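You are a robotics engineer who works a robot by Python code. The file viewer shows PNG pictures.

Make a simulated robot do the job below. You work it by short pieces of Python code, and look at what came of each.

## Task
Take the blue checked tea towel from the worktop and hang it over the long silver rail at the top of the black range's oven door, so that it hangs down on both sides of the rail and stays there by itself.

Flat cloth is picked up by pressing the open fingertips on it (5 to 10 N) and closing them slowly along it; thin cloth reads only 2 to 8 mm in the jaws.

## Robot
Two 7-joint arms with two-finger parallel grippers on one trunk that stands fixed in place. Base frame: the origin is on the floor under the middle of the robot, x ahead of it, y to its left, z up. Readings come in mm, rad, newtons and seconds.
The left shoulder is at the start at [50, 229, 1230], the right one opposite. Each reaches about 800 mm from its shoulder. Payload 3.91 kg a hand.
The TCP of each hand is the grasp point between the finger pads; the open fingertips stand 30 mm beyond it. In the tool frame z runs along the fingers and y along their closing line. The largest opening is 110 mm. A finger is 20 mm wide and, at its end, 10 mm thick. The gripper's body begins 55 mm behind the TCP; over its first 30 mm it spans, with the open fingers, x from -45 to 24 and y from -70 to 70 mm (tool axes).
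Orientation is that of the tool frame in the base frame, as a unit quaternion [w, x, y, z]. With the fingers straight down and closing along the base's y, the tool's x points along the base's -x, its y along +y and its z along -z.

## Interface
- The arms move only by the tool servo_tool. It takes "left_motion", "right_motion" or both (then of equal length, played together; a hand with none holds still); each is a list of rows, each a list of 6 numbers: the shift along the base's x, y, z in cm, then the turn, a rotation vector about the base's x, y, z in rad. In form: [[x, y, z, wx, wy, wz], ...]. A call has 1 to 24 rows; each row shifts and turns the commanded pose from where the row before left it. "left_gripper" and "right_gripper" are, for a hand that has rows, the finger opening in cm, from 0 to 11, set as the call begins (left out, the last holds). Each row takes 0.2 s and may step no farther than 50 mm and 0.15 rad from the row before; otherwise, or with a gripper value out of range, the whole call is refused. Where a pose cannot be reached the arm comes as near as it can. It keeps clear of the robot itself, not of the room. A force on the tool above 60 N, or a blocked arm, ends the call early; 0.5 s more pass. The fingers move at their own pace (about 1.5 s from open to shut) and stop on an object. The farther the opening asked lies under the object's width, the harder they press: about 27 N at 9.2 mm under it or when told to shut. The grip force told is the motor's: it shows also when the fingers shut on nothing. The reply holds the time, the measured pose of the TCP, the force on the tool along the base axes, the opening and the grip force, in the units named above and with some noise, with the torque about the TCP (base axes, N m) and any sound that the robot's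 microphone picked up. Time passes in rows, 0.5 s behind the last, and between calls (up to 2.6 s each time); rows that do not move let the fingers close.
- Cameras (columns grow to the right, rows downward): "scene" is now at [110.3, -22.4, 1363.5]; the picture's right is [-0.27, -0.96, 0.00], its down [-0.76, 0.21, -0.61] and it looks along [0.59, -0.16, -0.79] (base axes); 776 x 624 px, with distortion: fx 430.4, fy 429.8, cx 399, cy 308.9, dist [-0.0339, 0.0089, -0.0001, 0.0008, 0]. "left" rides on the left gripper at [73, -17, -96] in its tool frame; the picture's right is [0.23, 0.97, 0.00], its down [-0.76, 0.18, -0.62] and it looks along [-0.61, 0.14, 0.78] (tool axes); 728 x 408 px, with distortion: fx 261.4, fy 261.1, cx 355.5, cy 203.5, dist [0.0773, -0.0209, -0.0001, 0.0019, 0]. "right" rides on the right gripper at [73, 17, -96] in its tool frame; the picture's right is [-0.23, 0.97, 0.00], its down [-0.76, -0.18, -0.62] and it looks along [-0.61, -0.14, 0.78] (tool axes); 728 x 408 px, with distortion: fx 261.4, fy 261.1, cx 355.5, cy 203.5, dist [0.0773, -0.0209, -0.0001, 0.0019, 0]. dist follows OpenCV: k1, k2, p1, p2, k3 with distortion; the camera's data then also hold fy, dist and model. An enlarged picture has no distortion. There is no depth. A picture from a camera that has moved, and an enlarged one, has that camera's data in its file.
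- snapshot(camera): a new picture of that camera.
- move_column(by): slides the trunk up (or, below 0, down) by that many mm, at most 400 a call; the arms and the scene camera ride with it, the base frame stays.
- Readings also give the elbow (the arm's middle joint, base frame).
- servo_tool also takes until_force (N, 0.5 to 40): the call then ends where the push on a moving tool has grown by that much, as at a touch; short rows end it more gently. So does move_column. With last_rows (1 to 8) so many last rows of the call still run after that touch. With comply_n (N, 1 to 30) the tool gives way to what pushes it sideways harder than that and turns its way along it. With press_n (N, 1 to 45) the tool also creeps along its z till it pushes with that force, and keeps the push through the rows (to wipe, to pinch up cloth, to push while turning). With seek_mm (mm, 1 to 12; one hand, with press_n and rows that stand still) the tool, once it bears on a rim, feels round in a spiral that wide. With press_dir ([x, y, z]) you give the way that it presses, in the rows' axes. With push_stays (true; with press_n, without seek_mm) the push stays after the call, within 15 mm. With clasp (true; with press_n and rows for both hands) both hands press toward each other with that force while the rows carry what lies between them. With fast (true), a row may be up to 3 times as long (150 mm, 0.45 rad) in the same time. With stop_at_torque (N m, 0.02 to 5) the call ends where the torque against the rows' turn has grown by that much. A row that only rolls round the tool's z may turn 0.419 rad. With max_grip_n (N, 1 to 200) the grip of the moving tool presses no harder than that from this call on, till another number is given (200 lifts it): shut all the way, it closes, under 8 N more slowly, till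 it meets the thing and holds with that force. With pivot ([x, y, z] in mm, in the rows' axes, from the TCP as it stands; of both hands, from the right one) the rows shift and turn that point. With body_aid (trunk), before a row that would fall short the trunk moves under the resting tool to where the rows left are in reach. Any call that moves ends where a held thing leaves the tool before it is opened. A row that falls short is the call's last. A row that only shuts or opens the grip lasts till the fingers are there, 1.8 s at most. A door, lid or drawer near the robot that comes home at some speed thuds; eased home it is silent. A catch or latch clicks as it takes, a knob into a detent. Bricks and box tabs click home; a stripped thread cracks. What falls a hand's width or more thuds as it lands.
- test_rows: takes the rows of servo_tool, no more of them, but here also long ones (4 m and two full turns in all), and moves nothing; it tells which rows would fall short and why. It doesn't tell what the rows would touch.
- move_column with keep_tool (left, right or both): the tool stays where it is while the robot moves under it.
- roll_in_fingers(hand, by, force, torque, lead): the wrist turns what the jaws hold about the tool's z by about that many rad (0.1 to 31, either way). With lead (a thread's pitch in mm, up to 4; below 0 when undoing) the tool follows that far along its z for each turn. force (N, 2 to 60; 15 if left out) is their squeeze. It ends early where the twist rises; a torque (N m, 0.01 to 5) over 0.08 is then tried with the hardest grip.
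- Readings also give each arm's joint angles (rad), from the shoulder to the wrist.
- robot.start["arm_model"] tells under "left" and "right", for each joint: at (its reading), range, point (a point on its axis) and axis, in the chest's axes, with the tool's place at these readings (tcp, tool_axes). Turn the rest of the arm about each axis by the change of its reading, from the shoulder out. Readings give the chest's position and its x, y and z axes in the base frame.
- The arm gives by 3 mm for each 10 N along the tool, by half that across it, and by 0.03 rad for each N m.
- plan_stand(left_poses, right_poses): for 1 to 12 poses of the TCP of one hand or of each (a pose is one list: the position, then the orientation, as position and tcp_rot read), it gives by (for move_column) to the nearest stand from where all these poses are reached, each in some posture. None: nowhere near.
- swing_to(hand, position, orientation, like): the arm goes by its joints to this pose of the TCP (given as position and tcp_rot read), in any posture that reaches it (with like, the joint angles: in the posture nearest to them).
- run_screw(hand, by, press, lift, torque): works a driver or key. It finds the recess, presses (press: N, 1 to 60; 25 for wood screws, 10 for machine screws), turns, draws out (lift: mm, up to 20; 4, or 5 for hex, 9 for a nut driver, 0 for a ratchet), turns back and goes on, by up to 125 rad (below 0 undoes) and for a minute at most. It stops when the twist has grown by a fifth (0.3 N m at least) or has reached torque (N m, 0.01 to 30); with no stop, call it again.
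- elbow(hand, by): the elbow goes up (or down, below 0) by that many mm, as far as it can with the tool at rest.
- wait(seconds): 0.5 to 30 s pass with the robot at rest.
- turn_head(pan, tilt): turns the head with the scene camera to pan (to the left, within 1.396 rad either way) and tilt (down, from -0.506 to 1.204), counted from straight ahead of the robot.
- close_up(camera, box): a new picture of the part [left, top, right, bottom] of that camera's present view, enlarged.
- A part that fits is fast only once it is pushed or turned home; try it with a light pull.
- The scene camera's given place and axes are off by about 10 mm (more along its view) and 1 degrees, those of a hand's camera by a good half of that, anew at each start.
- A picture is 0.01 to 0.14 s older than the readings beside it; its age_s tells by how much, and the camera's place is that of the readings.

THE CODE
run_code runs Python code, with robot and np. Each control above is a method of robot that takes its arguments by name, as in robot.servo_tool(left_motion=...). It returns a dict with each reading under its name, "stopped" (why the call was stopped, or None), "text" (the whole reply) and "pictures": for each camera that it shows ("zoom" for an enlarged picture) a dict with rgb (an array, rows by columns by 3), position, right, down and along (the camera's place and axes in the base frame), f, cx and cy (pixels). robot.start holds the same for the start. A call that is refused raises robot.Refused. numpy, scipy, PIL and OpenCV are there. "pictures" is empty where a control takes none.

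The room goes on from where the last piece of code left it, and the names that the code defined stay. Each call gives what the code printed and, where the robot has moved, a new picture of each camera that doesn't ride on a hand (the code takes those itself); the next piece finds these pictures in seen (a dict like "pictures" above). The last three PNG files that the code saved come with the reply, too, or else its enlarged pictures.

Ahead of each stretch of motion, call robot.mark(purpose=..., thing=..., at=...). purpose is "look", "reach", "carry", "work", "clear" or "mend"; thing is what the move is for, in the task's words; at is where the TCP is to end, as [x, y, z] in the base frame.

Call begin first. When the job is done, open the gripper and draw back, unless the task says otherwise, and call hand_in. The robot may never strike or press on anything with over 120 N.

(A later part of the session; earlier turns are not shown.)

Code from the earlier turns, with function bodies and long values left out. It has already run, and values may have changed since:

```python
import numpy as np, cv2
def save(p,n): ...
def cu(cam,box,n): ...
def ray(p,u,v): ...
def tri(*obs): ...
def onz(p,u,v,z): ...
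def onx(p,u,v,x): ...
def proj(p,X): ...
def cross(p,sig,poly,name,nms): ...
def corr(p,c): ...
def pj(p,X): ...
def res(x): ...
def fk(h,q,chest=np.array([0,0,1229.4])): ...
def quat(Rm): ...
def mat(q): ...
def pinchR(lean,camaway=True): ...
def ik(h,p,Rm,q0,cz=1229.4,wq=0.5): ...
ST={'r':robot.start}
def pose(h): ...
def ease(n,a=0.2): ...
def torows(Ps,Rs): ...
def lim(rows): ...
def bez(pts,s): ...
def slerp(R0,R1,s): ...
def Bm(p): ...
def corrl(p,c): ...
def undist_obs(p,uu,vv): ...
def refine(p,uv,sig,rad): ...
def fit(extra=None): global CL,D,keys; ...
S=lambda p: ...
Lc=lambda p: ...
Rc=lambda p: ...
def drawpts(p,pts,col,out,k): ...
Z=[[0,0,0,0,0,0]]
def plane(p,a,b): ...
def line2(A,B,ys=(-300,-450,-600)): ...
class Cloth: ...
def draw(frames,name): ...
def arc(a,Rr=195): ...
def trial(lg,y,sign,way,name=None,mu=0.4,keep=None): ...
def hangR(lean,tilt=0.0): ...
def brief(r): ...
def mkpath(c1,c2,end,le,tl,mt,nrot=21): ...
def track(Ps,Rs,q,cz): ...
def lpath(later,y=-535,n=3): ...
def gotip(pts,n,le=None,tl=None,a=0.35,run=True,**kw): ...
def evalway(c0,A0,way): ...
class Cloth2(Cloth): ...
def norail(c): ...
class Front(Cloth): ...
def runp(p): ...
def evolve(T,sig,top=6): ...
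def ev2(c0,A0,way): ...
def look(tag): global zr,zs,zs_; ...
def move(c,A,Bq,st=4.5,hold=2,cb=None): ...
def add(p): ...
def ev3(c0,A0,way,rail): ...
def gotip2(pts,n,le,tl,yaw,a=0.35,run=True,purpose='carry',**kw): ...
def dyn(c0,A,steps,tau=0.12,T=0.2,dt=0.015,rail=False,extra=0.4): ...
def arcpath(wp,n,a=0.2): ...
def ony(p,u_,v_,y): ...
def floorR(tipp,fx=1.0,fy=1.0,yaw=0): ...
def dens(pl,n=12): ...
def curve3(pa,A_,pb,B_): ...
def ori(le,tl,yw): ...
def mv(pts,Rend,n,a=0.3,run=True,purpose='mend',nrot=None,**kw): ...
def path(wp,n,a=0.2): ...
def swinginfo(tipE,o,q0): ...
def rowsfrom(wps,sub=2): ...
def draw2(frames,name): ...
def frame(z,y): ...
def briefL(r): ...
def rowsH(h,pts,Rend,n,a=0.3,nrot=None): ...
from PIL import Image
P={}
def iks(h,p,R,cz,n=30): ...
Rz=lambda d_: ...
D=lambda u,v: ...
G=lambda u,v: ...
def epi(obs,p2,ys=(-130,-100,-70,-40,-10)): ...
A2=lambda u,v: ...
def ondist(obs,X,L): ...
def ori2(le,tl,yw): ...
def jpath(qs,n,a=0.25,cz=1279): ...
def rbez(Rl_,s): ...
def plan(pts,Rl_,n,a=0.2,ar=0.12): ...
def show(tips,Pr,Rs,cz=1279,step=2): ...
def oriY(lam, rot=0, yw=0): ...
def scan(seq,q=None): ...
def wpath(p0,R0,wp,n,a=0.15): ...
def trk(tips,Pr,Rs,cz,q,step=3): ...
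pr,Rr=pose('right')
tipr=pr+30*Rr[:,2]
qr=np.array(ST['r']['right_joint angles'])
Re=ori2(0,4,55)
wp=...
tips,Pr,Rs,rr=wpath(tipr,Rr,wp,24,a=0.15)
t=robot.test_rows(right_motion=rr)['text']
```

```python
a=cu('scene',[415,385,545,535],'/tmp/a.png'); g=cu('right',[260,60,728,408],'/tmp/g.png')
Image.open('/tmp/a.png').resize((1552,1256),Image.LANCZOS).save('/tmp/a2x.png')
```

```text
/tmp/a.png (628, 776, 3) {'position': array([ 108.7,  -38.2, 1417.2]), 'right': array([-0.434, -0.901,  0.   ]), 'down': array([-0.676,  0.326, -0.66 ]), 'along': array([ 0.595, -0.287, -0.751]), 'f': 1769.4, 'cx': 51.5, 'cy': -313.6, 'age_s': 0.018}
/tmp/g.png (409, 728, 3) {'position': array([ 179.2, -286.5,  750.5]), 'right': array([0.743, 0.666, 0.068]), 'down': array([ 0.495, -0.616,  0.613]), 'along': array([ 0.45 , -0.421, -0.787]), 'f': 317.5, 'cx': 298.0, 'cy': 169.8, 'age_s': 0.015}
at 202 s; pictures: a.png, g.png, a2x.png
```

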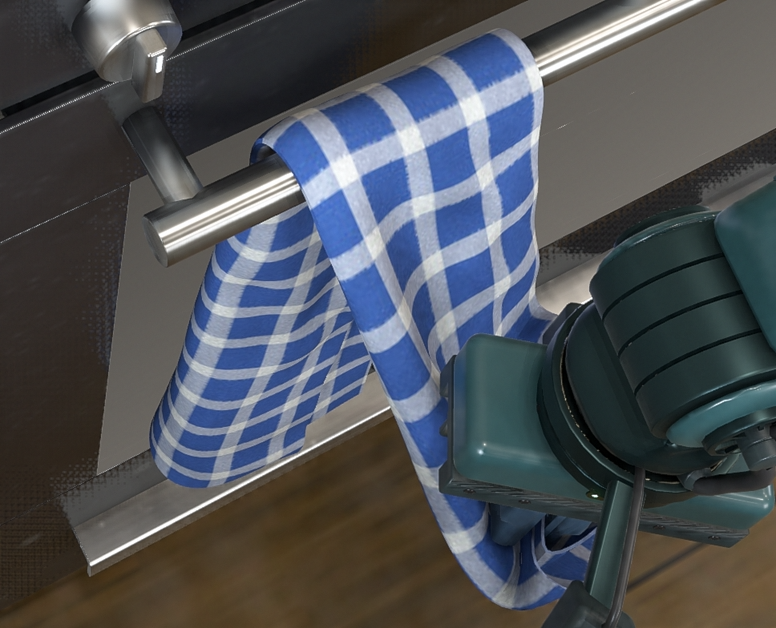

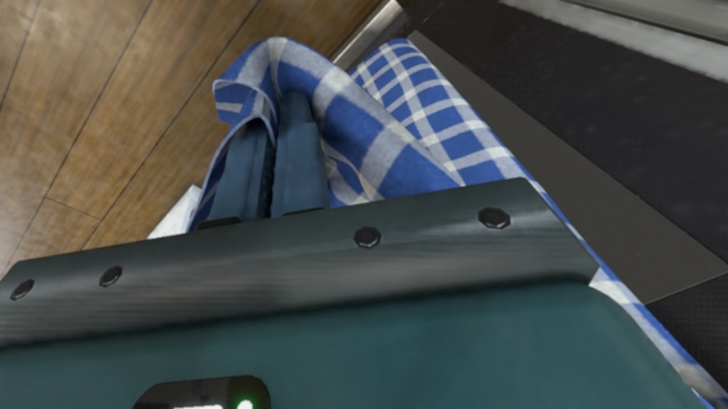

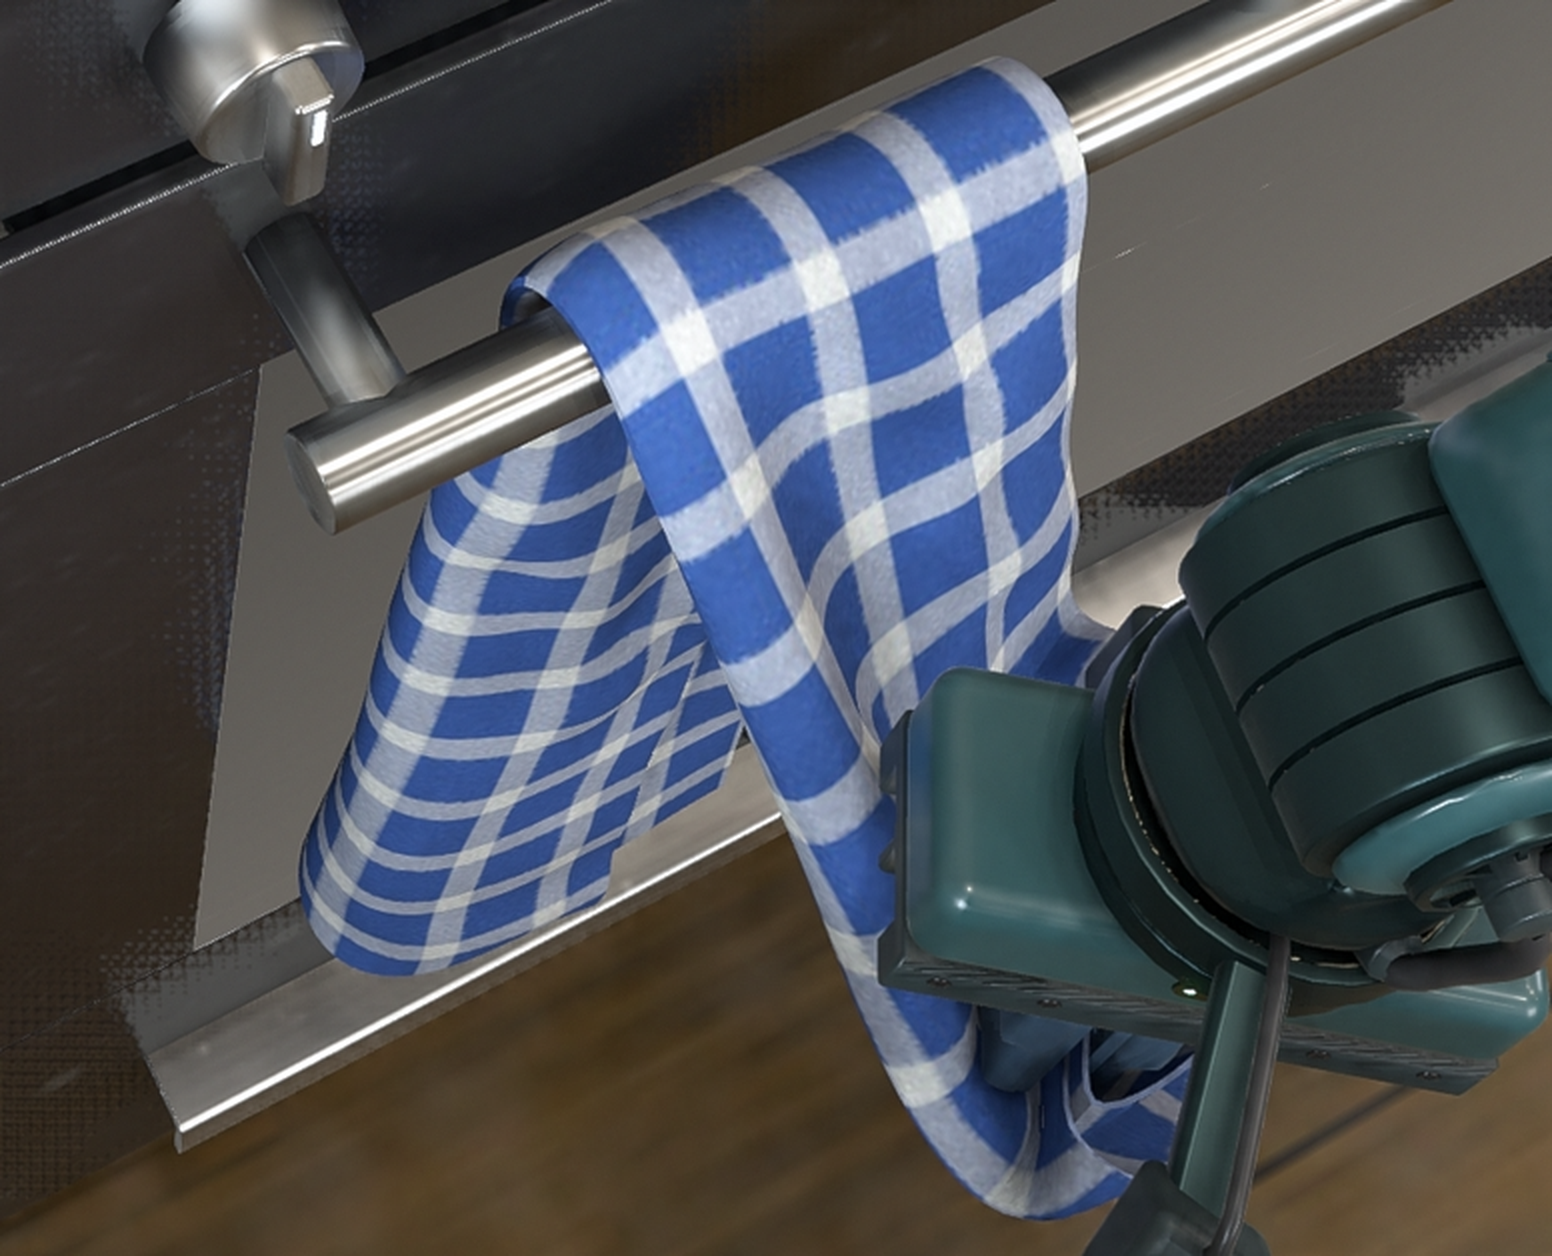

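```python
g2=cu('right',[390,75,560,225],'/tmp/g.png')
Image.open('/tmp/g.png').crop((120,0,620,409)).resize((1250,1022),Image.LANCZOS).save('/tmp/g2.png')
for k,uv in enumerate([(437,955),(452,908),(472,857),(503,803),(533,740),(555,680),(580,618),(610,555),(635,480)]):
    print(k+1,[onx(S(a),uv[0]/2,uv[1]/2,x) for x in (365,380,395)])
for k,uv in enumerate([(330,925),(340,878),(357,830),(377,790),(402,735),(425,675),(447,617),(478,560),(508,503),(540,435)]):
    print(k+1,[onx(S(a),uv[0]/2,uv[1]/2,x) for x in (380,395)])
```

```text
/tmp/g.png (409, 728, 3) {'position': array([ 179.2, -286.5,  750.5]), 'right': array([0.743, 0.666, 0.068]), 'down': array([ 0.495, -0.616,  0.613]), 'along': array([ 0.45 , -0.421, -0.787]), 'f': 722.7, 'cx': 45.9, 'cy': 349.2, 'age_s': 0.015}
1 [array([ 365. , -290.9,  363.9]), array([ 380. , -306.1,  298.9]), array([ 395. , -321.2,  233.9])]
2 [array([ 365. , -291.7,  402.8]), array([ 380. , -306.9,  340.3]), array([ 395. , -322.1,  277.7])]
3 [array([ 365. , -293.9,  440.9]), array([ 380. , -309.2,  380.6]), array([ 395. , -324.5,  320.4])]
4 [array([ 365. , -299.5,  474.5]), array([ 380. , -315.1,  416.4]), array([ 395. , -330.8,  358.2])]
5 [array([ 365. , -303.6,  514.2]), array([ 380. , -319.5,  458.6]), array([ 395. , -335.4,  402.9])]
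6 [array([ 365. , -305. ,  552.4]), array([ 380., -321.,  499.]), array([ 395. , -337. ,  445.7])]
7 [array([ 365. , -307.1,  588.5]), array([ 380. , -323.3,  537.4]), array([ 395. , -339.4,  486.3])]
8 [array([ 365. , -310.6,  621.5]), array([ 380. , -327. ,  572.5]), array([ 395. , -343.3,  523.4])]
9 [array([ 365. , -311.2,  661.7]), array([ 380. , -327.6,  615.1]), array([ 395. , -344. ,  568.6])]
1 [array([ 380. , -262.9,  385.5]), array([ 395. , -275.5,  325.5])]
2 [array([ 380. , -263.1,  423.8]), array([ 395. , -275.8,  366.1])]
3 [array([ 380. , -265.6,  457.8]), array([ 395. , -278.4,  402.1])]
4 [array([ 380. , -269.5,  482.5]), array([ 395. , -282.5,  428.2])]
5 [array([ 380. , -273.8,  515.9]), array([ 395. , -287.1,  463.6])]
6 [array([ 380., -277.,  552.]), array([ 395. , -290.4,  501.8])]
7 [array([ 380. , -279.7,  585. ]), array([ 395. , -293.3,  536.7])]
8 [array([ 380. , -285.1,  612.7]), array([ 395. , -299.1,  566. ])]
9 [array([ 380. , -290. ,  639.5]), array([ 395. , -304.2,  594.4])]
10 [array([ 380. , -294.4,  671. ]), array([ 395. , -308.9,  627.7])]
at 202 s; pictures: g.png, g2.png
```

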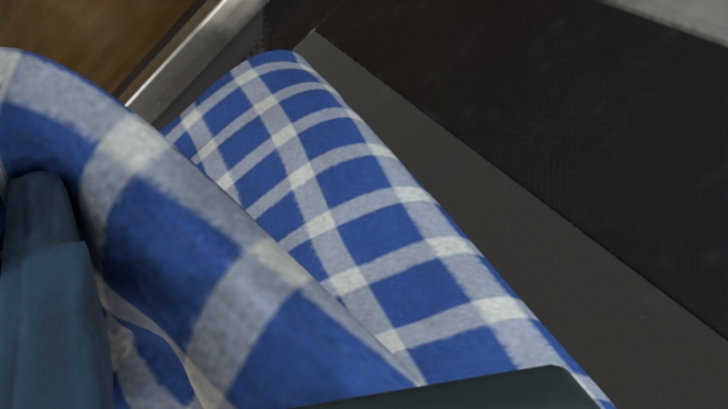

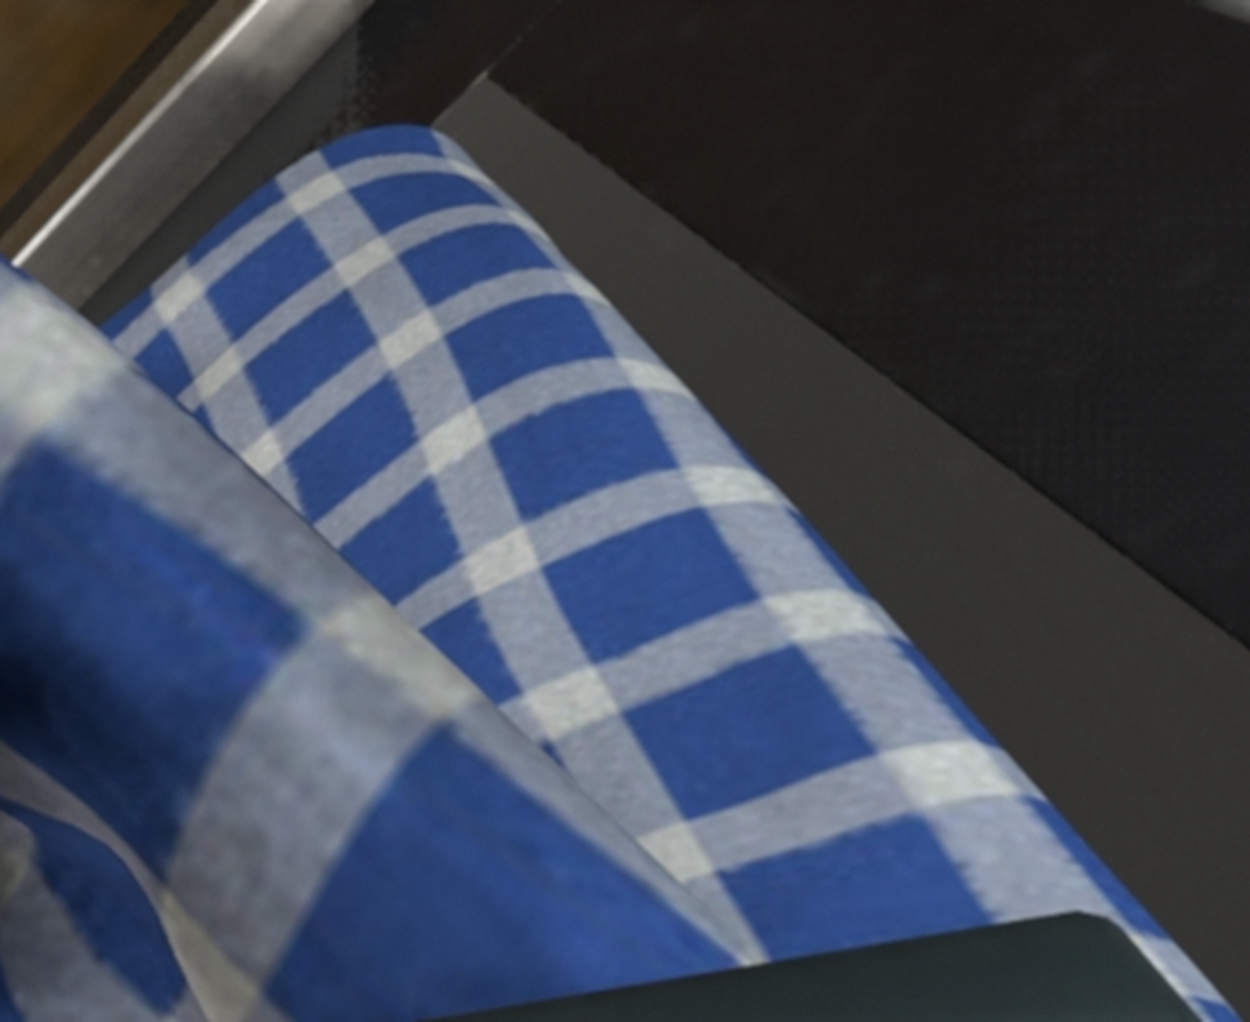

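```python
G=lambda u,v:(Rc(g2),120+u/2.5-0.3,v/2.5-0.3); A=lambda u,v:(S(a),u/2-0.25,v/2-0.25)
for k,(aa,gg) in enumerate(zip([(437,955),(452,908),(472,857),(503,803),(533,740),(555,680),(580,618)],[(313,193),(363,262),(410,338),(453,440),(503,560),(570,705),(678,852)])):
    print('B',k+1,tri(A(*aa),G(*gg)))
for k,(aa,gg) in enumerate(zip([(330,925),(340,878),(357,830),(377,790),(402,735),(425,675),(447,617)],[(465,170),(520,222),(580,287),(650,375),(730,485),(825,615),(955,773)])):
    print('B',k+1,tri(A(*aa),G(*gg)))
print('hem',tri(A(432,972),G(298,162)))
for uv in [(688,340),(822,275),(945,218),(1060,150),(625,225),(745,172),(880,112)]: print(uv,onz(*A(*uv),750),onx(*A(*uv),352))
```

```text
B 1 (array([ 362.6, -288.3,  378. ]), [1.0, 1.0])
B 2 (array([ 363. , -289.6,  415.1]), [1.1, 1.1])
B 3 (array([ 363.6, -292.3,  448.4]), [0.5, 0.5])
B 4 (array([ 363. , -297.3,  483.6]), [0.4, 0.4])
B 5 (array([ 364.7, -302.9,  515.6]), [0.2, 0.2])
B 6 (array([ 366.6, -306.9,  548.2]), [0.7, 0.7])
B 7 (array([ 366.5, -308. ,  583. ]), [0.8, 0.8])
B 1 (array([ 382.2, -264.7,  380.5]), [1.0, 1.0])
B 2 (array([ 383.4, -265.8,  411.2]), [0.1, 0.1])
B 3 (array([ 383.1, -267.8,  444.7]), [0.9, 0.9])
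B 4 (array([ 380.5, -269.8,  481.6]), [0.1, 0.1])
B 5 (array([ 379.7, -273.4,  517.3]), [0.1, 0.1])
B 6 (array([ 380.4, -276.9,  550.6]), [0.4, 0.4])
B 7 (array([ 379.7, -279. ,  585.8]), [0.4, 0.4])
hem (array([ 361.6, -287.1,  365.4]), [0.2, 0.2])
(688, 340) [ 357.2 -305.3  750. ] [ 352.  -299.6  764.8]
(822, 275) [ 357.5 -337.8  750. ] [ 352.  -331.   765.6]
(945, 218) [ 357.3 -368.1  750. ] [ 352.  -360.8  764.9]
(1060, 150) [ 359.9 -399.1  750. ] [ 352.  -387.4  772. ]
(625, 225) [ 384.5 -307.3  750. ] [ 352.  -274.9  832.5]
(745, 172) [ 384.1 -336.4  750. ] [ 352.  -300.7  831.5]
(880, 112) [ 383.7 -370.   750. ] [ 352.  -330.6  830.6]
at 202 s; pictures: none, as the robot has not moved
```

```python
pr,Rr=pose('right')
robot.mark(purpose='carry',thing='blue checked tea towel',at=[float(pr[0]),float(pr[1]),float(pr[2]-68)])
r=robot.move_column(by=-68); brief(r); print(r['chest position'])
a=cu('scene',[415,400,555,560],'/tmp/a.png'); g2=cu('right',[370,60,620,260],'/tmp/g.png')
Image.open('/tmp/a.png').resize((1552,1256),Image.LANCZOS).save('/tmp/a2x.png')
```

```text
tip [ 233.9 -335.2  558.2] F [-0.1, 0.5, 0.0] grip 2.9 26.8 q [0.74, 0.904, -2.114, 1.457, -2.545, 0.408, -1.169] elbow [180.4, -462.2, 1051.1] None []
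[0.1, 0.8, 1210.0]
/tmp/a.png (628, 776, 3) {'position': array([ 108.7,  -38.3, 1349. ]), 'right': array([-0.434, -0.901,  0.   ]), 'down': array([-0.676,  0.326, -0.66 ]), 'along': array([ 0.595, -0.287, -0.751]), 'f': 1652.2, 'cx': 53.9, 'cy': -350.7, 'age_s': 0.013}
/tmp/g.png (409, 728, 3) {'position': array([ 178.8, -287.4,  684.4]), 'right': array([0.744, 0.665, 0.067]), 'down': array([ 0.497, -0.617,  0.611]), 'along': array([ 0.447, -0.421, -0.789]), 'f': 542.2, 'cx': 90.4, 'cy': 291.7, 'age_s': 0.045}
at 204 s; pictures: scene, a.png, g.png, a2x.png
```

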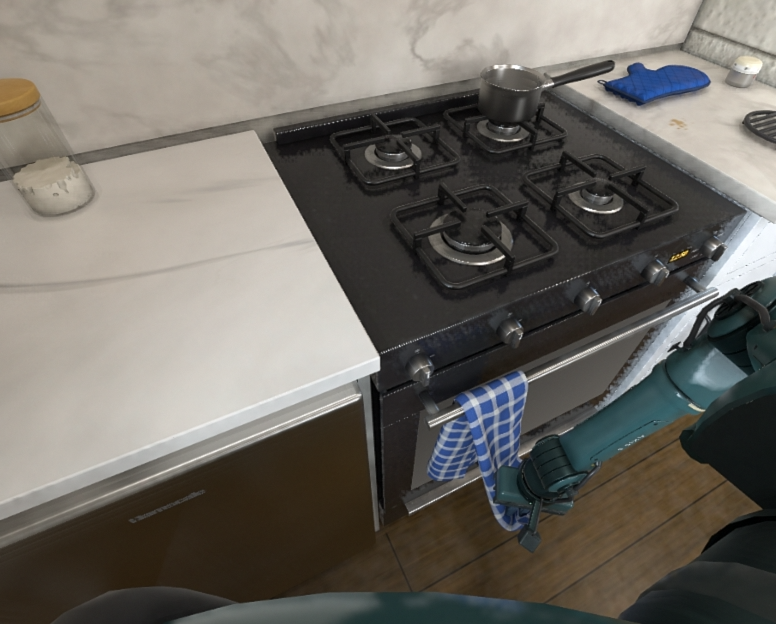

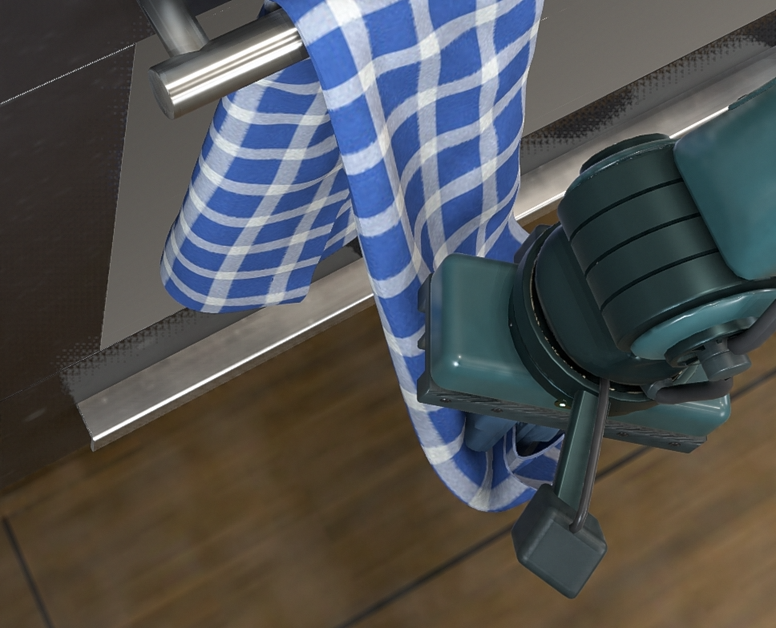

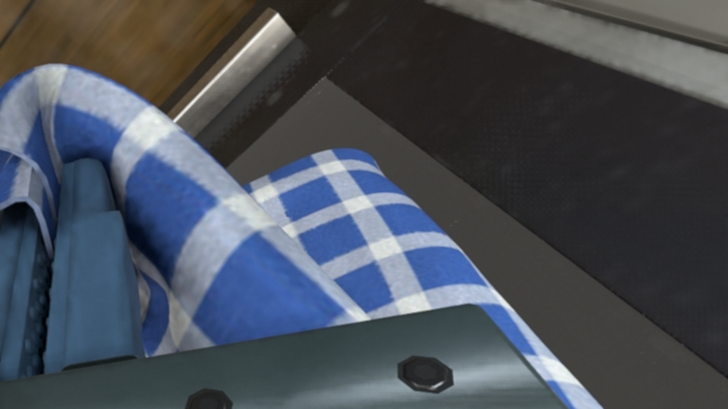

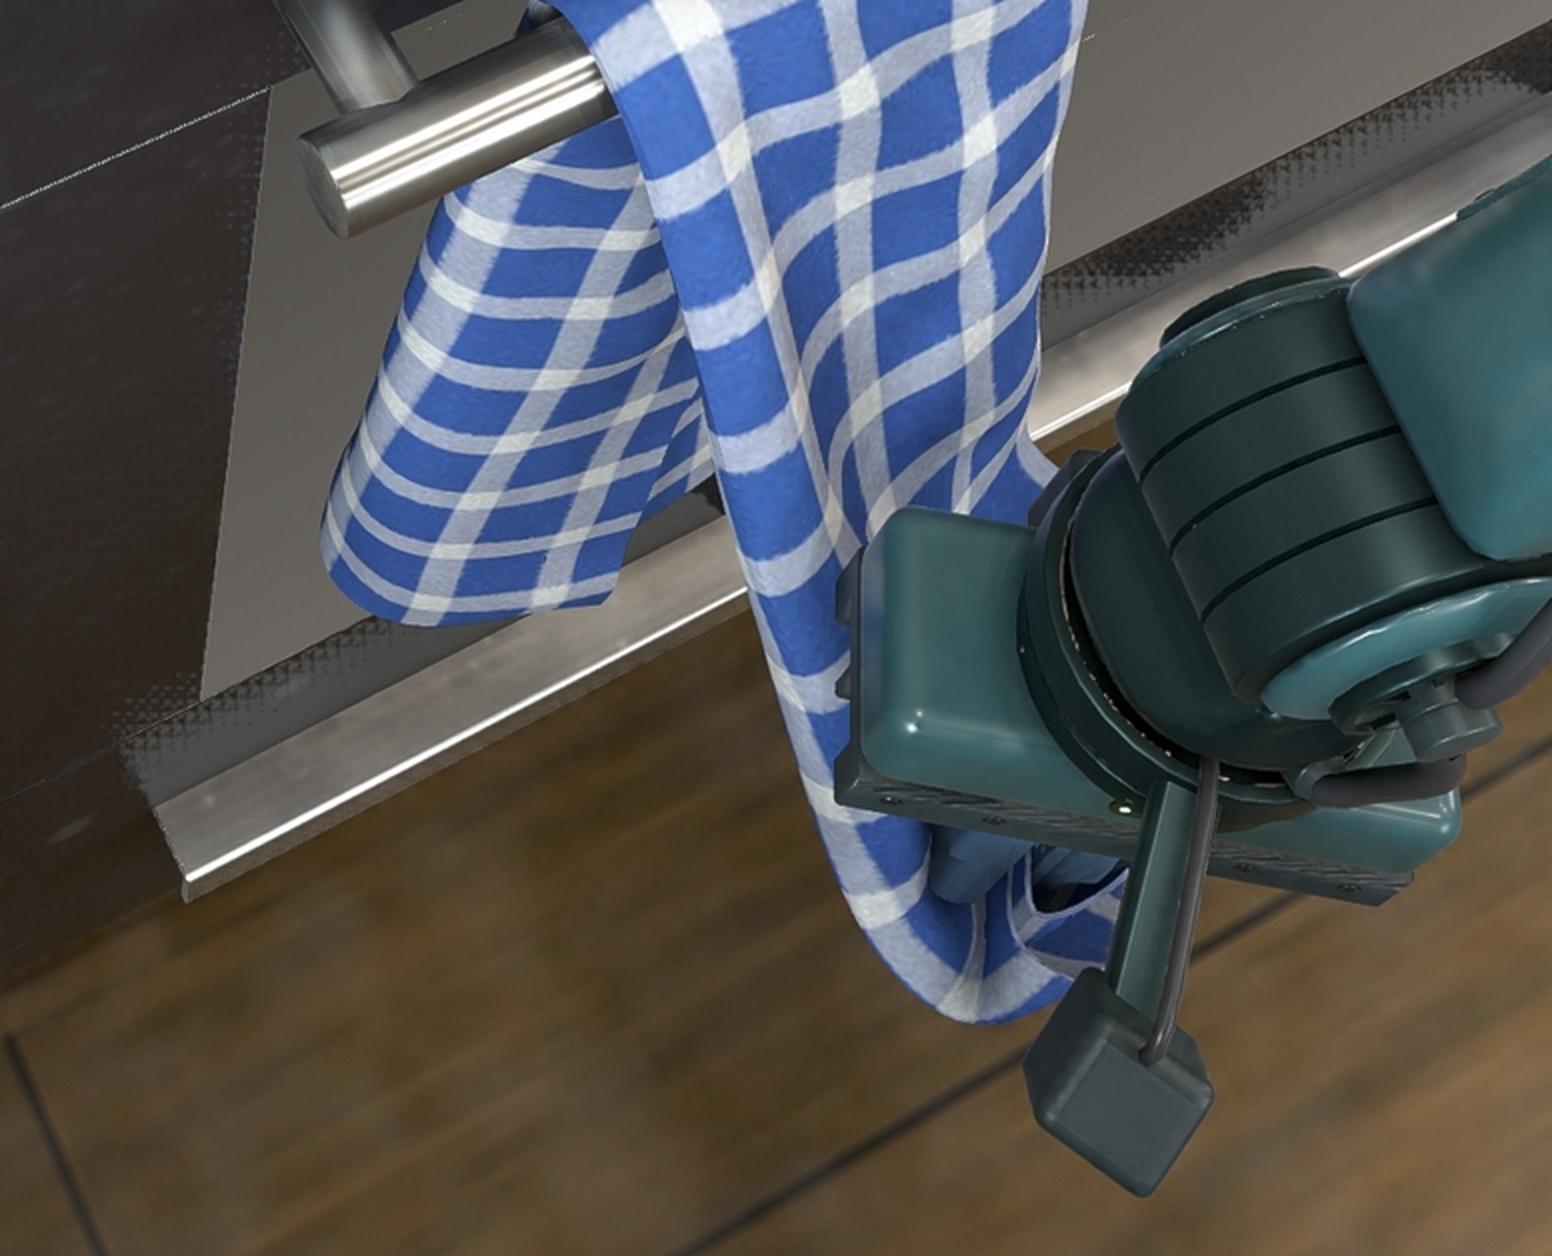

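```python
G=lambda u,v:(Rc(g2),u,v)
for k,(aa,gg) in enumerate(zip([(428,603),(452,552),(478,498),(512,440)],[(331,168),(358,205),(385,247),(413,303)])): print('B',k+1,tri(A(*aa),G(*gg)))
print('hem',tri(A(420,625),G(322,152)))
b=cu('scene',[440,360,540,440],'/tmp/b.png')
```

```text
B 1 (array([ 370.7, -282.6,  438.3]), [0.6, 0.6])
B 2 (array([ 369.3, -285.1,  475.4]), [0.4, 0.4])
B 3 (array([ 369.1, -288.8,  507. ]), [0.1, 0.1])
B 4 (array([ 368.7, -294.5,  538.9]), [0.3, 0.3])
hem (array([ 370.2, -280.9,  423.6]), [0.0, 0.0])
/tmp/b.png (628, 776, 3) {'position': array([ 108.7,  -38.3, 1349. ]), 'right': array([-0.434, -0.901,  0.   ]), 'down': array([-0.676,  0.326, -0.66 ]), 'along': array([ 0.595, -0.287, -0.751]), 'f': 3316.2, 'cx': -316.4, 'cy': -391.9, 'age_s': 0.014}
at 204 s; pictures: b.png
```

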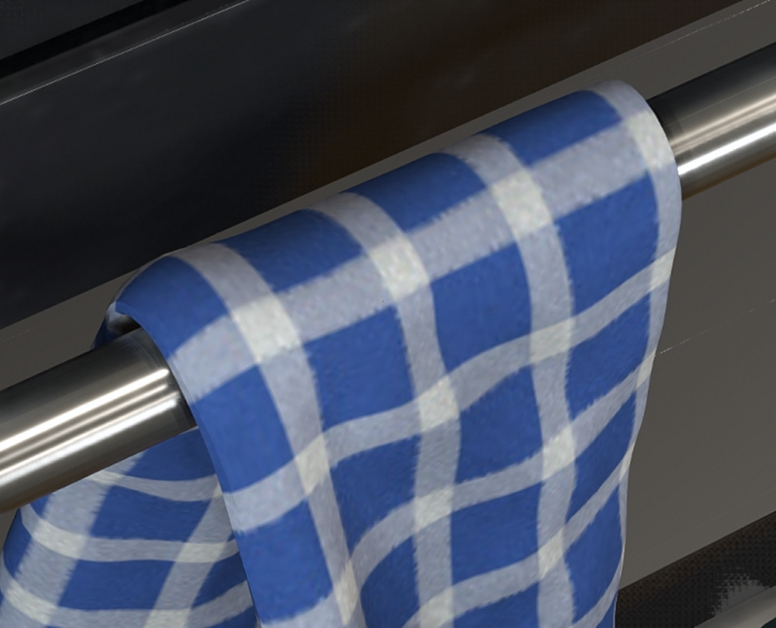

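```python
def oncyl(p,u,v,R=18):
    o,dd=ray(p,u,v); oc=np.array([o[0]-367,o[2]-742]); d2=np.array([dd[0],dd[2]]); A_=d2@d2; B_=oc@d2; C_=oc@oc-R*R; disc=B_*B_-A_*C_
    t=(-B_-np.sqrt(max(disc,0)))/A_; X=o+dd*t; ang=np.arctan2(367-X[0],X[2]-742); return X.round(1),round(np.degrees(ang)),round(R*ang,1)
for uv in [(267,328),(398,265),(522,203),(645,140)]: print(oncyl(S(b),*uv))
pr,Rr=pose('right'); tipr=pr+30*Rr[:,2]; qr=np.array(ST['r']['right_joint angles'])
for Re,tp in [(oriY(0,12,-10),(285,-335,545)),(oriY(-8,15,-10),(290,-335,545)),(oriY(0,0,-10),(270,-335,548))]:
    tips,Pr,Rs,rr=plan([tp],[Re],10,a=0.35,ar=0.35); trk(tips,Pr,Rs,1210,qr,5); print(lim(rr),robot.test_rows(right_motion=rr)['text'][:200])
    cs=np.array([[x,y,z] for x in(-45,24) for y in(-70,70) for z in(-55,-85)])@Re.T+Pr[-1]; print(cs[np.argsort(-cs[:,0])[:3]].round(0))
```

```text
(array([ 360.6, -303. ,  758.8]), 21, np.float64(6.5))
(array([ 361.2, -334.5,  759. ]), 19, np.float64(6.0))
(array([ 362.1, -365.4,  759.3]), 16, np.float64(5.0))
(array([ 363.4, -397.2,  759.6]), 12, np.float64(3.7))
   [ 234. -335.  558.] [ 0.04  0.05 -1.  ] [ 0.74  0.9  -2.11  1.46 -2.54  0.41 -1.17] 0.0 [ 181. -462. 1052.]
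   [ 259. -335.  552.] [ 0.12 -0.   -0.99] [ 0.74  0.86 -2.11  1.42 -2.71  0.46 -1.22] 0.0 [ 188. -452. 1043.]
   [ 285. -335.  545.] [ 0.2  -0.04 -0.98] [ 0.69  0.82 -2.05  1.37 -2.86  0.5  -1.33] 0.0 [ 186. -444. 1032.]
(np.float64(7.4), np.float64(0.073)) every row is in reach
[[ 323. -271.  637.]
 [ 317. -270.  667.]
 [ 299. -409.  637.]]
   [ 234. -335.  558.] [ 0.04  0.05 -1.  ] [ 0.74  0.9  -2.11  1.46 -2.54  0.41 -1.17] 0.0 [ 181. -462. 1052.]
   [ 262. -335.  552.] [ 0.12 -0.07 -0.99] [ 0.74  0.83 -2.1   1.43 -2.73  0.57 -1.18] 0.0 [ 192. -446. 1038.]
   [ 290. -335.  545.] [ 0.23 -0.18 -0.96] [ 0.82  0.69 -2.28  1.37 -2.86  0.68 -1.11] 1.6 [ 223. -415. 1031.]
(np.float64(8.1), np.float64(0.08)) every row is in reach
[[ 328. -259.  629.]
 [ 321. -254.  657.]
 [ 299. -395.  647.]]
   [ 234. -335.  558.] [ 0.04  0.05 -1.  ] [ 0.74  0.9  -2.11  1.46 -2.54  0.41 -1.17] 0.0 [ 181. -462. 1052.]
   [ 252. -335.  553.] [ 0.02  0.03 -1.  ] [ 0.86  0.81 -2.27  1.4  -2.42  0.38 -1.38] 0.0 [ 211. -444. 1053.]
   [ 270. -335.  548.] [-0. -0. -1.] [ 0.95  0.71 -2.42  1.33 -2.3   0.35 -1.58] 0.0 [ 240. -420. 1055.]
(np.float64(5.9), np.float64(0.067)) every row is in reach
[[ 326. -274.  663.]
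 [ 326. -274.  633.]
 [ 302. -412.  663.]]
at 204 s; pictures: scene
```

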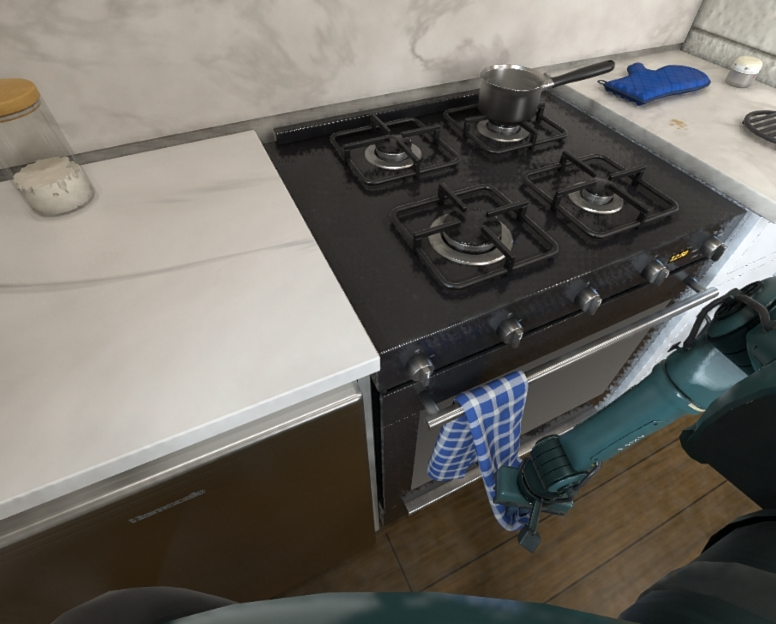

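```python
Re=oriY(0,12,-12)
tips,Pr,Rs,rr=plan([(258,-335,550),(283,-335,550)],[Re],10,a=0.35,ar=0.35); t=robot.test_rows(right_motion=rr)['text']; print(lim(rr),t)
if 'every row' in t:
    robot.mark(purpose='carry',thing='blue checked tea towel',at=[float(v) for v in Pr[-1]])
    r=robot.servo_tool(right_motion=rr); brief(r); print(r['chest position'])
    a=cu('scene',[410,365,570,545],'/tmp/a.png'); b=cu('scene',[440,360,540,440],'/tmp/b.png')
    P['right']=robot.snapshot(camera='right')['pictures']['right']; save(P['right'],'/tmp/right.png')
```

```text
(np.float64(7.0), np.float64(0.069)) every row is in reach
tip [ 281.  -335.5  547.4] F [0.0, 0.2, 0.1] grip 2.9 26.5 q [0.686, 0.833, -2.033, 1.389, -2.866, 0.524, -1.304] elbow [184.2, -447.0, 1035.6] None []
[0.2, 0.8, 1210.4]
/tmp/a.png (628, 776, 3) {'position': array([ 108.7,  -38.3, 1349.4]), 'right': array([-0.434, -0.901,  0.   ]), 'down': array([-0.677,  0.326, -0.66 ]), 'along': array([ 0.595, -0.287, -0.751]), 'f': 1474.6, 'cx': 72.3, 'cy': -192.7, 'age_s': 0.041}
/tmp/b.png (628, 776, 3) {'position': array([ 108.7,  -38.3, 1349.4]), 'right': array([-0.434, -0.901,  0.   ]), 'down': array([-0.677,  0.326, -0.66 ]), 'along': array([ 0.595, -0.287, -0.751]), 'f': 3316.2, 'cx': -316.4, 'cy': -391.9, 'age_s': 0.042}
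at 207 s; pictures: scene, a.png, b.png, right.png
```

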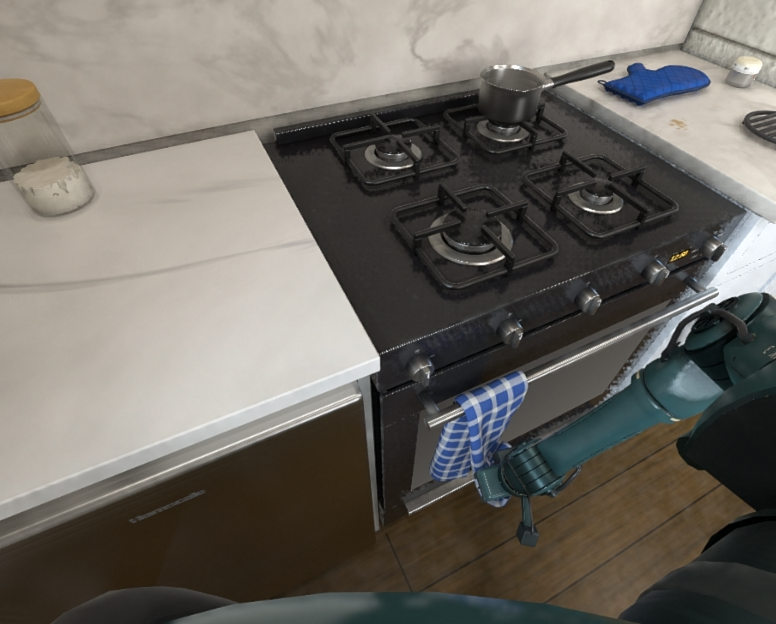

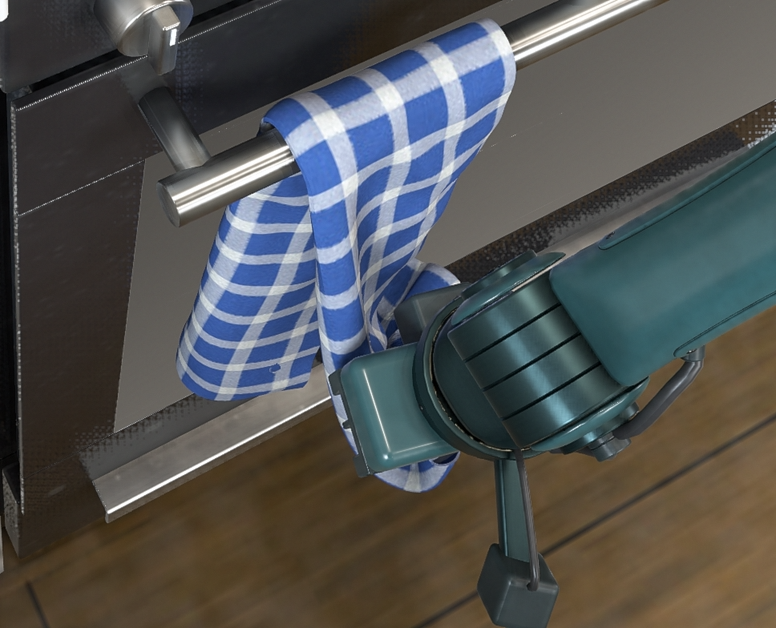

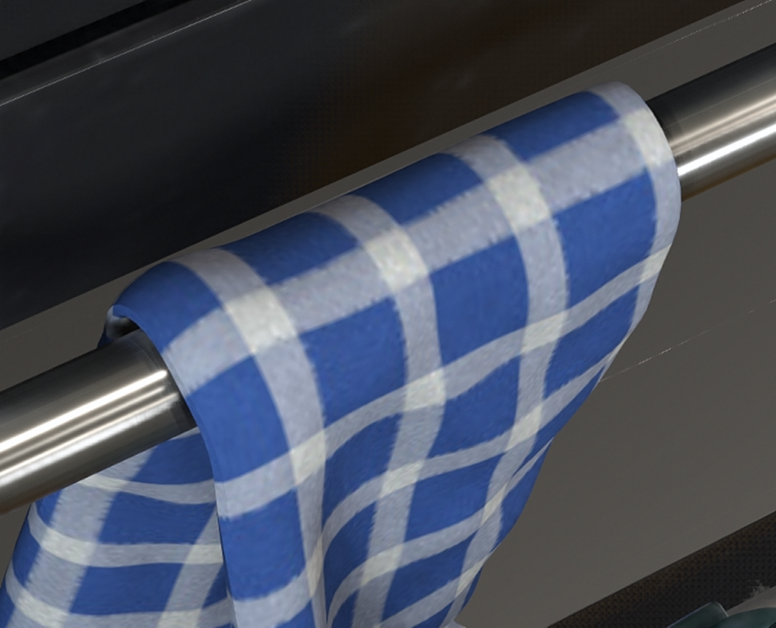

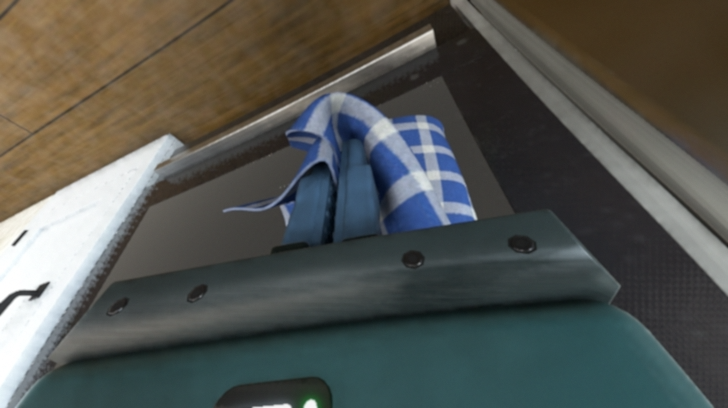

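```python
b2=cu('scene',[440,360,540,440],'/tmp/b.png')
dif=np.abs(b2['rgb'].astype(int)-b['rgb'].astype(int)).mean(); 
sh=cv2.phaseCorrelate(cv2.cvtColor(b['rgb'],cv2.COLOR_RGB2GRAY)[150:330,330:600].astype(np.float32),cv2.cvtColor(b2['rgb'],cv2.COLOR_RGB2GRAY)[150:330,330:600].astype(np.float32)); print(dif,sh)
if np.hypot(*sh[0])<10:
    pr,Rr=pose('right')
    robot.mark(purpose='clear',thing='blue checked tea towel',at=[float(v) for v in pr])
    r=robot.servo_tool(right_motion=Z*4,right_gripper=3.0); brief(r); print(r['text'][-300:])
    a=cu('scene',[410,365,570,545],'/tmp/a.png'); b=cu('scene',[440,360,540,440],'/tmp/b.png')
    P['right']=robot.snapshot(camera='right')['pictures']['right']; save(P['right'],'/tmp/right.png')
```

```text
/tmp/b.png (628, 776, 3) {'position': array([ 108.7,  -38.3, 1349.4]), 'right': array([-0.434, -0.901,  0.   ]), 'down': array([-0.677,  0.326, -0.66 ]), 'along': array([ 0.595, -0.287, -0.751]), 'f': 3316.2, 'cx': -316.4, 'cy': -391.9, 'age_s': 0.042}
0.7987542955326461 ((-0.0027894018993208647, -0.010775257030701368), 1.0209696709275735)
tip [ 281.6 -335.1  547.6] F [0.0, -0.5, 0.6] grip 29.8 0.0 q [0.688, 0.833, -2.033, 1.389, -2.864, 0.524, -1.304] elbow [184.2, -447.0, 1035.6] None []
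, -2.864, 0.524, -1.304]
right_elbow: [184.2, -447.0, 1035.6]
right joints allow a turn about the tool's z of: [5.76, -1.745]
trunk travel left (down, up): [-430.0, 73.0]
chest position: [0.2, 0.8, 1210.4]
chest axes: [[1.0, 0.0, 0.0], [0.0, 1.0, 0.0], [0.0, 0.0, 1.0]]
head pan, tilt: [-0.449, 0.85]
/tmp/a.png (628, 776, 3) {'position': array([ 108.7,  -38.3, 1349.4]), 'right': array([-0.434, -0.901,  0.   ]), 'down': array([-0.677,  0.326, -0.66 ]), 'along': array([ 0.595, -0.287, -0.751]), 'f': 1474.6, 'cx': 72.3, 'cy': -192.7, 'age_s': 0.016}
/tmp/b.png (628, 776, 3) {'position': array([ 108.7,  -38.3, 1349.4]), 'right': array([-0.434, -0.901,  0.   ]), 'down': array([-0.677,  0.326, -0.66 ]), 'along': array([ 0.595, -0.287, -0.751]), 'f': 3316.2, 'cx': -316.4, 'cy': -391.9, 'age_s': 0.039}
at 210 s; pictures: scene, a.png, b.png, right.png
```

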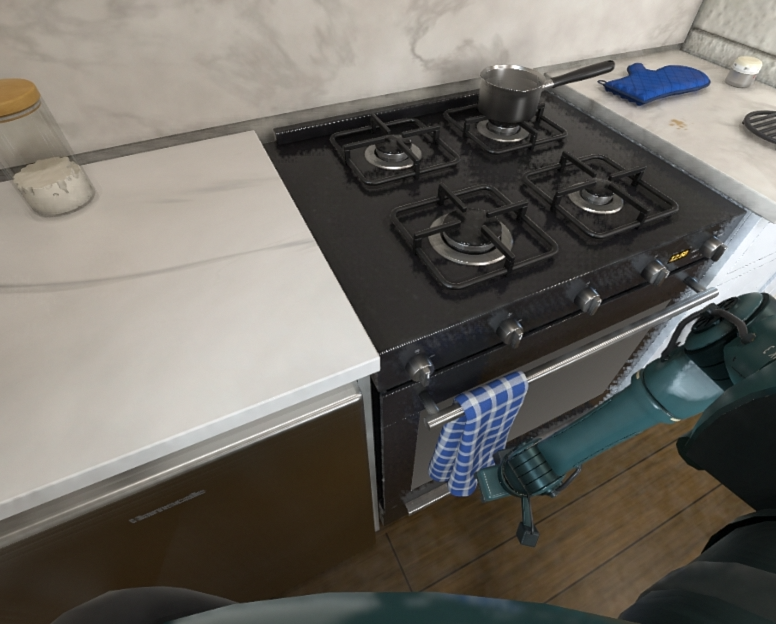

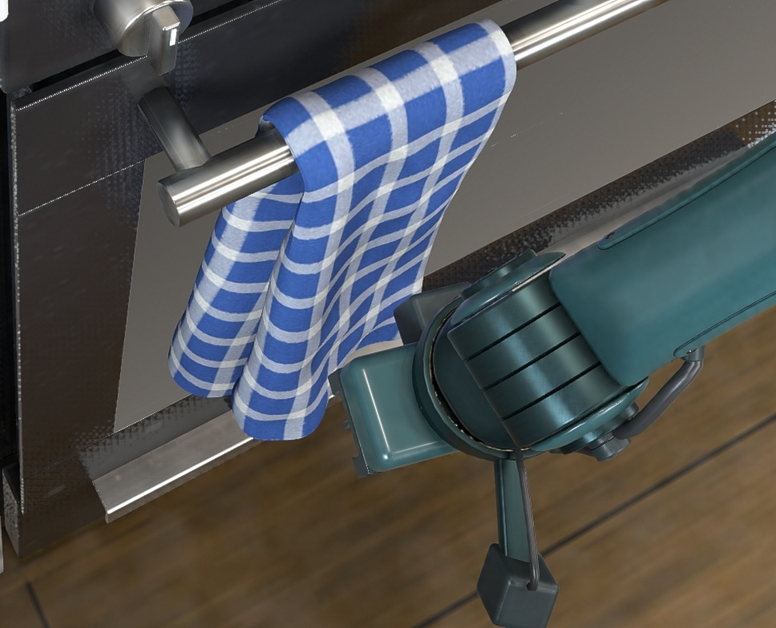

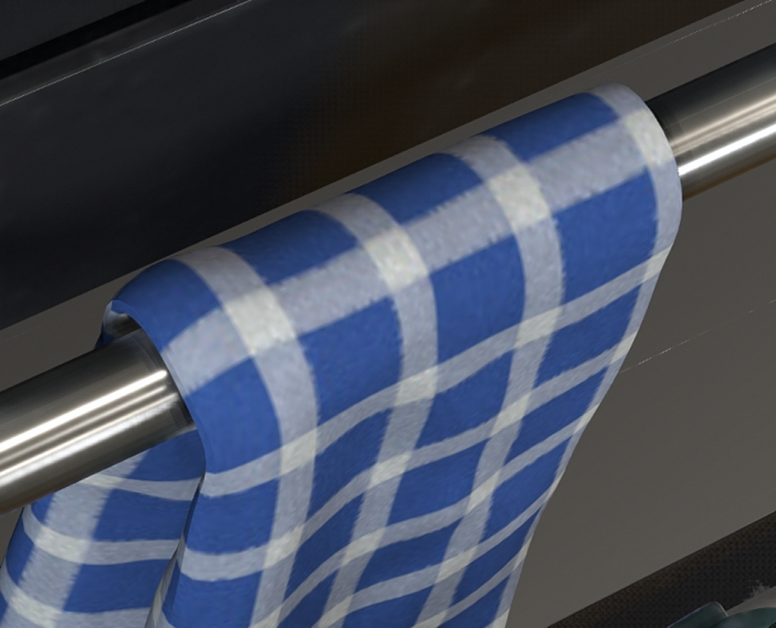

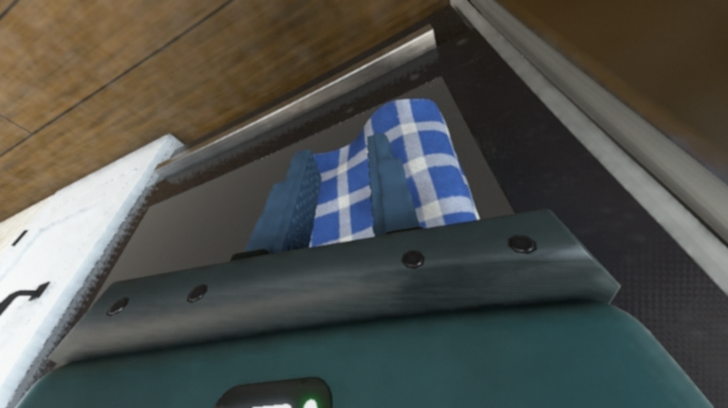

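```python
pr,Rr=pose('right'); qr=np.array(ST['r']['right_joint angles'])
tips,Pr,Rs,rr=plan([(215,-350,570),(205,-480,720)],[oriY(0,0,-12)],12,a=0.3,ar=0.3); trk(tips,Pr,Rs,1210,qr,3); t=robot.test_rows(right_motion=rr)['text']; print(lim(rr),t)
if 'every row' in t:
    robot.mark(purpose='clear',thing='blue checked tea towel',at=[float(v) for v in Pr[-1]])
    r=robot.servo_tool(right_motion=rr,right_gripper=7.0); brief(r)
    a=cu('scene',[400,355,560,525],'/tmp/a.png'); b=cu('scene',[440,360,540,440],'/tmp/b.png')
    P['right']=robot.snapshot(camera='right')['pictures']['right']; save(P['right'],'/tmp/right.png')
```

```text
[ 282. -335.  548.] [ 0.21 -0.05 -0.98] [ 0.66  0.84 -1.99  1.39 -2.86  0.53 -1.34] 0.0 [ 178. -448. 1031.]
   [ 263. -342.  557.] [ 0.18 -0.04 -0.98] [ 0.67  0.89 -2.01  1.46 -2.85  0.53 -1.35] 0.0 [ 173. -459. 1041.]
   [ 229. -379.  602.] [ 0.1  -0.02 -0.99] [ 0.78  1.09 -2.1   1.65 -2.73  0.51 -1.49] 0.0 [ 154. -496. 1090.]
   [ 209. -444.  678.] [ 0.03 -0.01 -1.  ] [ 1.05  1.41 -2.23  1.81 -2.29  0.49 -2.04] 0.0 [ 101. -532. 1167.]
   [ 205. -480.  720.] [-0.  0. -1.] [ 1.14  1.58 -2.18  1.85 -2.    0.59 -2.44] 0.0 [  56. -539. 1194.]
(np.float64(37.9), np.float64(0.025)) every row is in reach
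tip [ 204.6 -480.9  721.5] F [0.0, -0.3, -0.4] grip 69.9 0.0 q [1.065, 1.593, -2.1, 1.855, -2.002, 0.593, -2.442] elbow [54.1, -535.7, 1194.8] None []
/tmp/a.png (628, 776, 3) {'position': array([ 108.8,  -38.3, 1347.4]), 'right': array([-0.434, -0.901,  0.   ]), 'down': array([-0.677,  0.326, -0.66 ]), 'along': array([ 0.595, -0.287, -0.751]), 'f': 1565.7, 'cx': 90.1, 'cy': -168.3, 'age_s': 0.022}
/tmp/b.png (628, 776, 3) {'position': array([ 108.8,  -38.3, 1347.4]), 'right': array([-0.434, -0.901,  0.   ]), 'down': array([-0.677,  0.326, -0.66 ]), 'along': array([ 0.595, -0.287, -0.751]), 'f': 3316.2, 'cx': -316.4, 'cy': -391.9, 'age_s': 0.022}
at 213 s; pictures: scene, a.png, b.png, right.png
```

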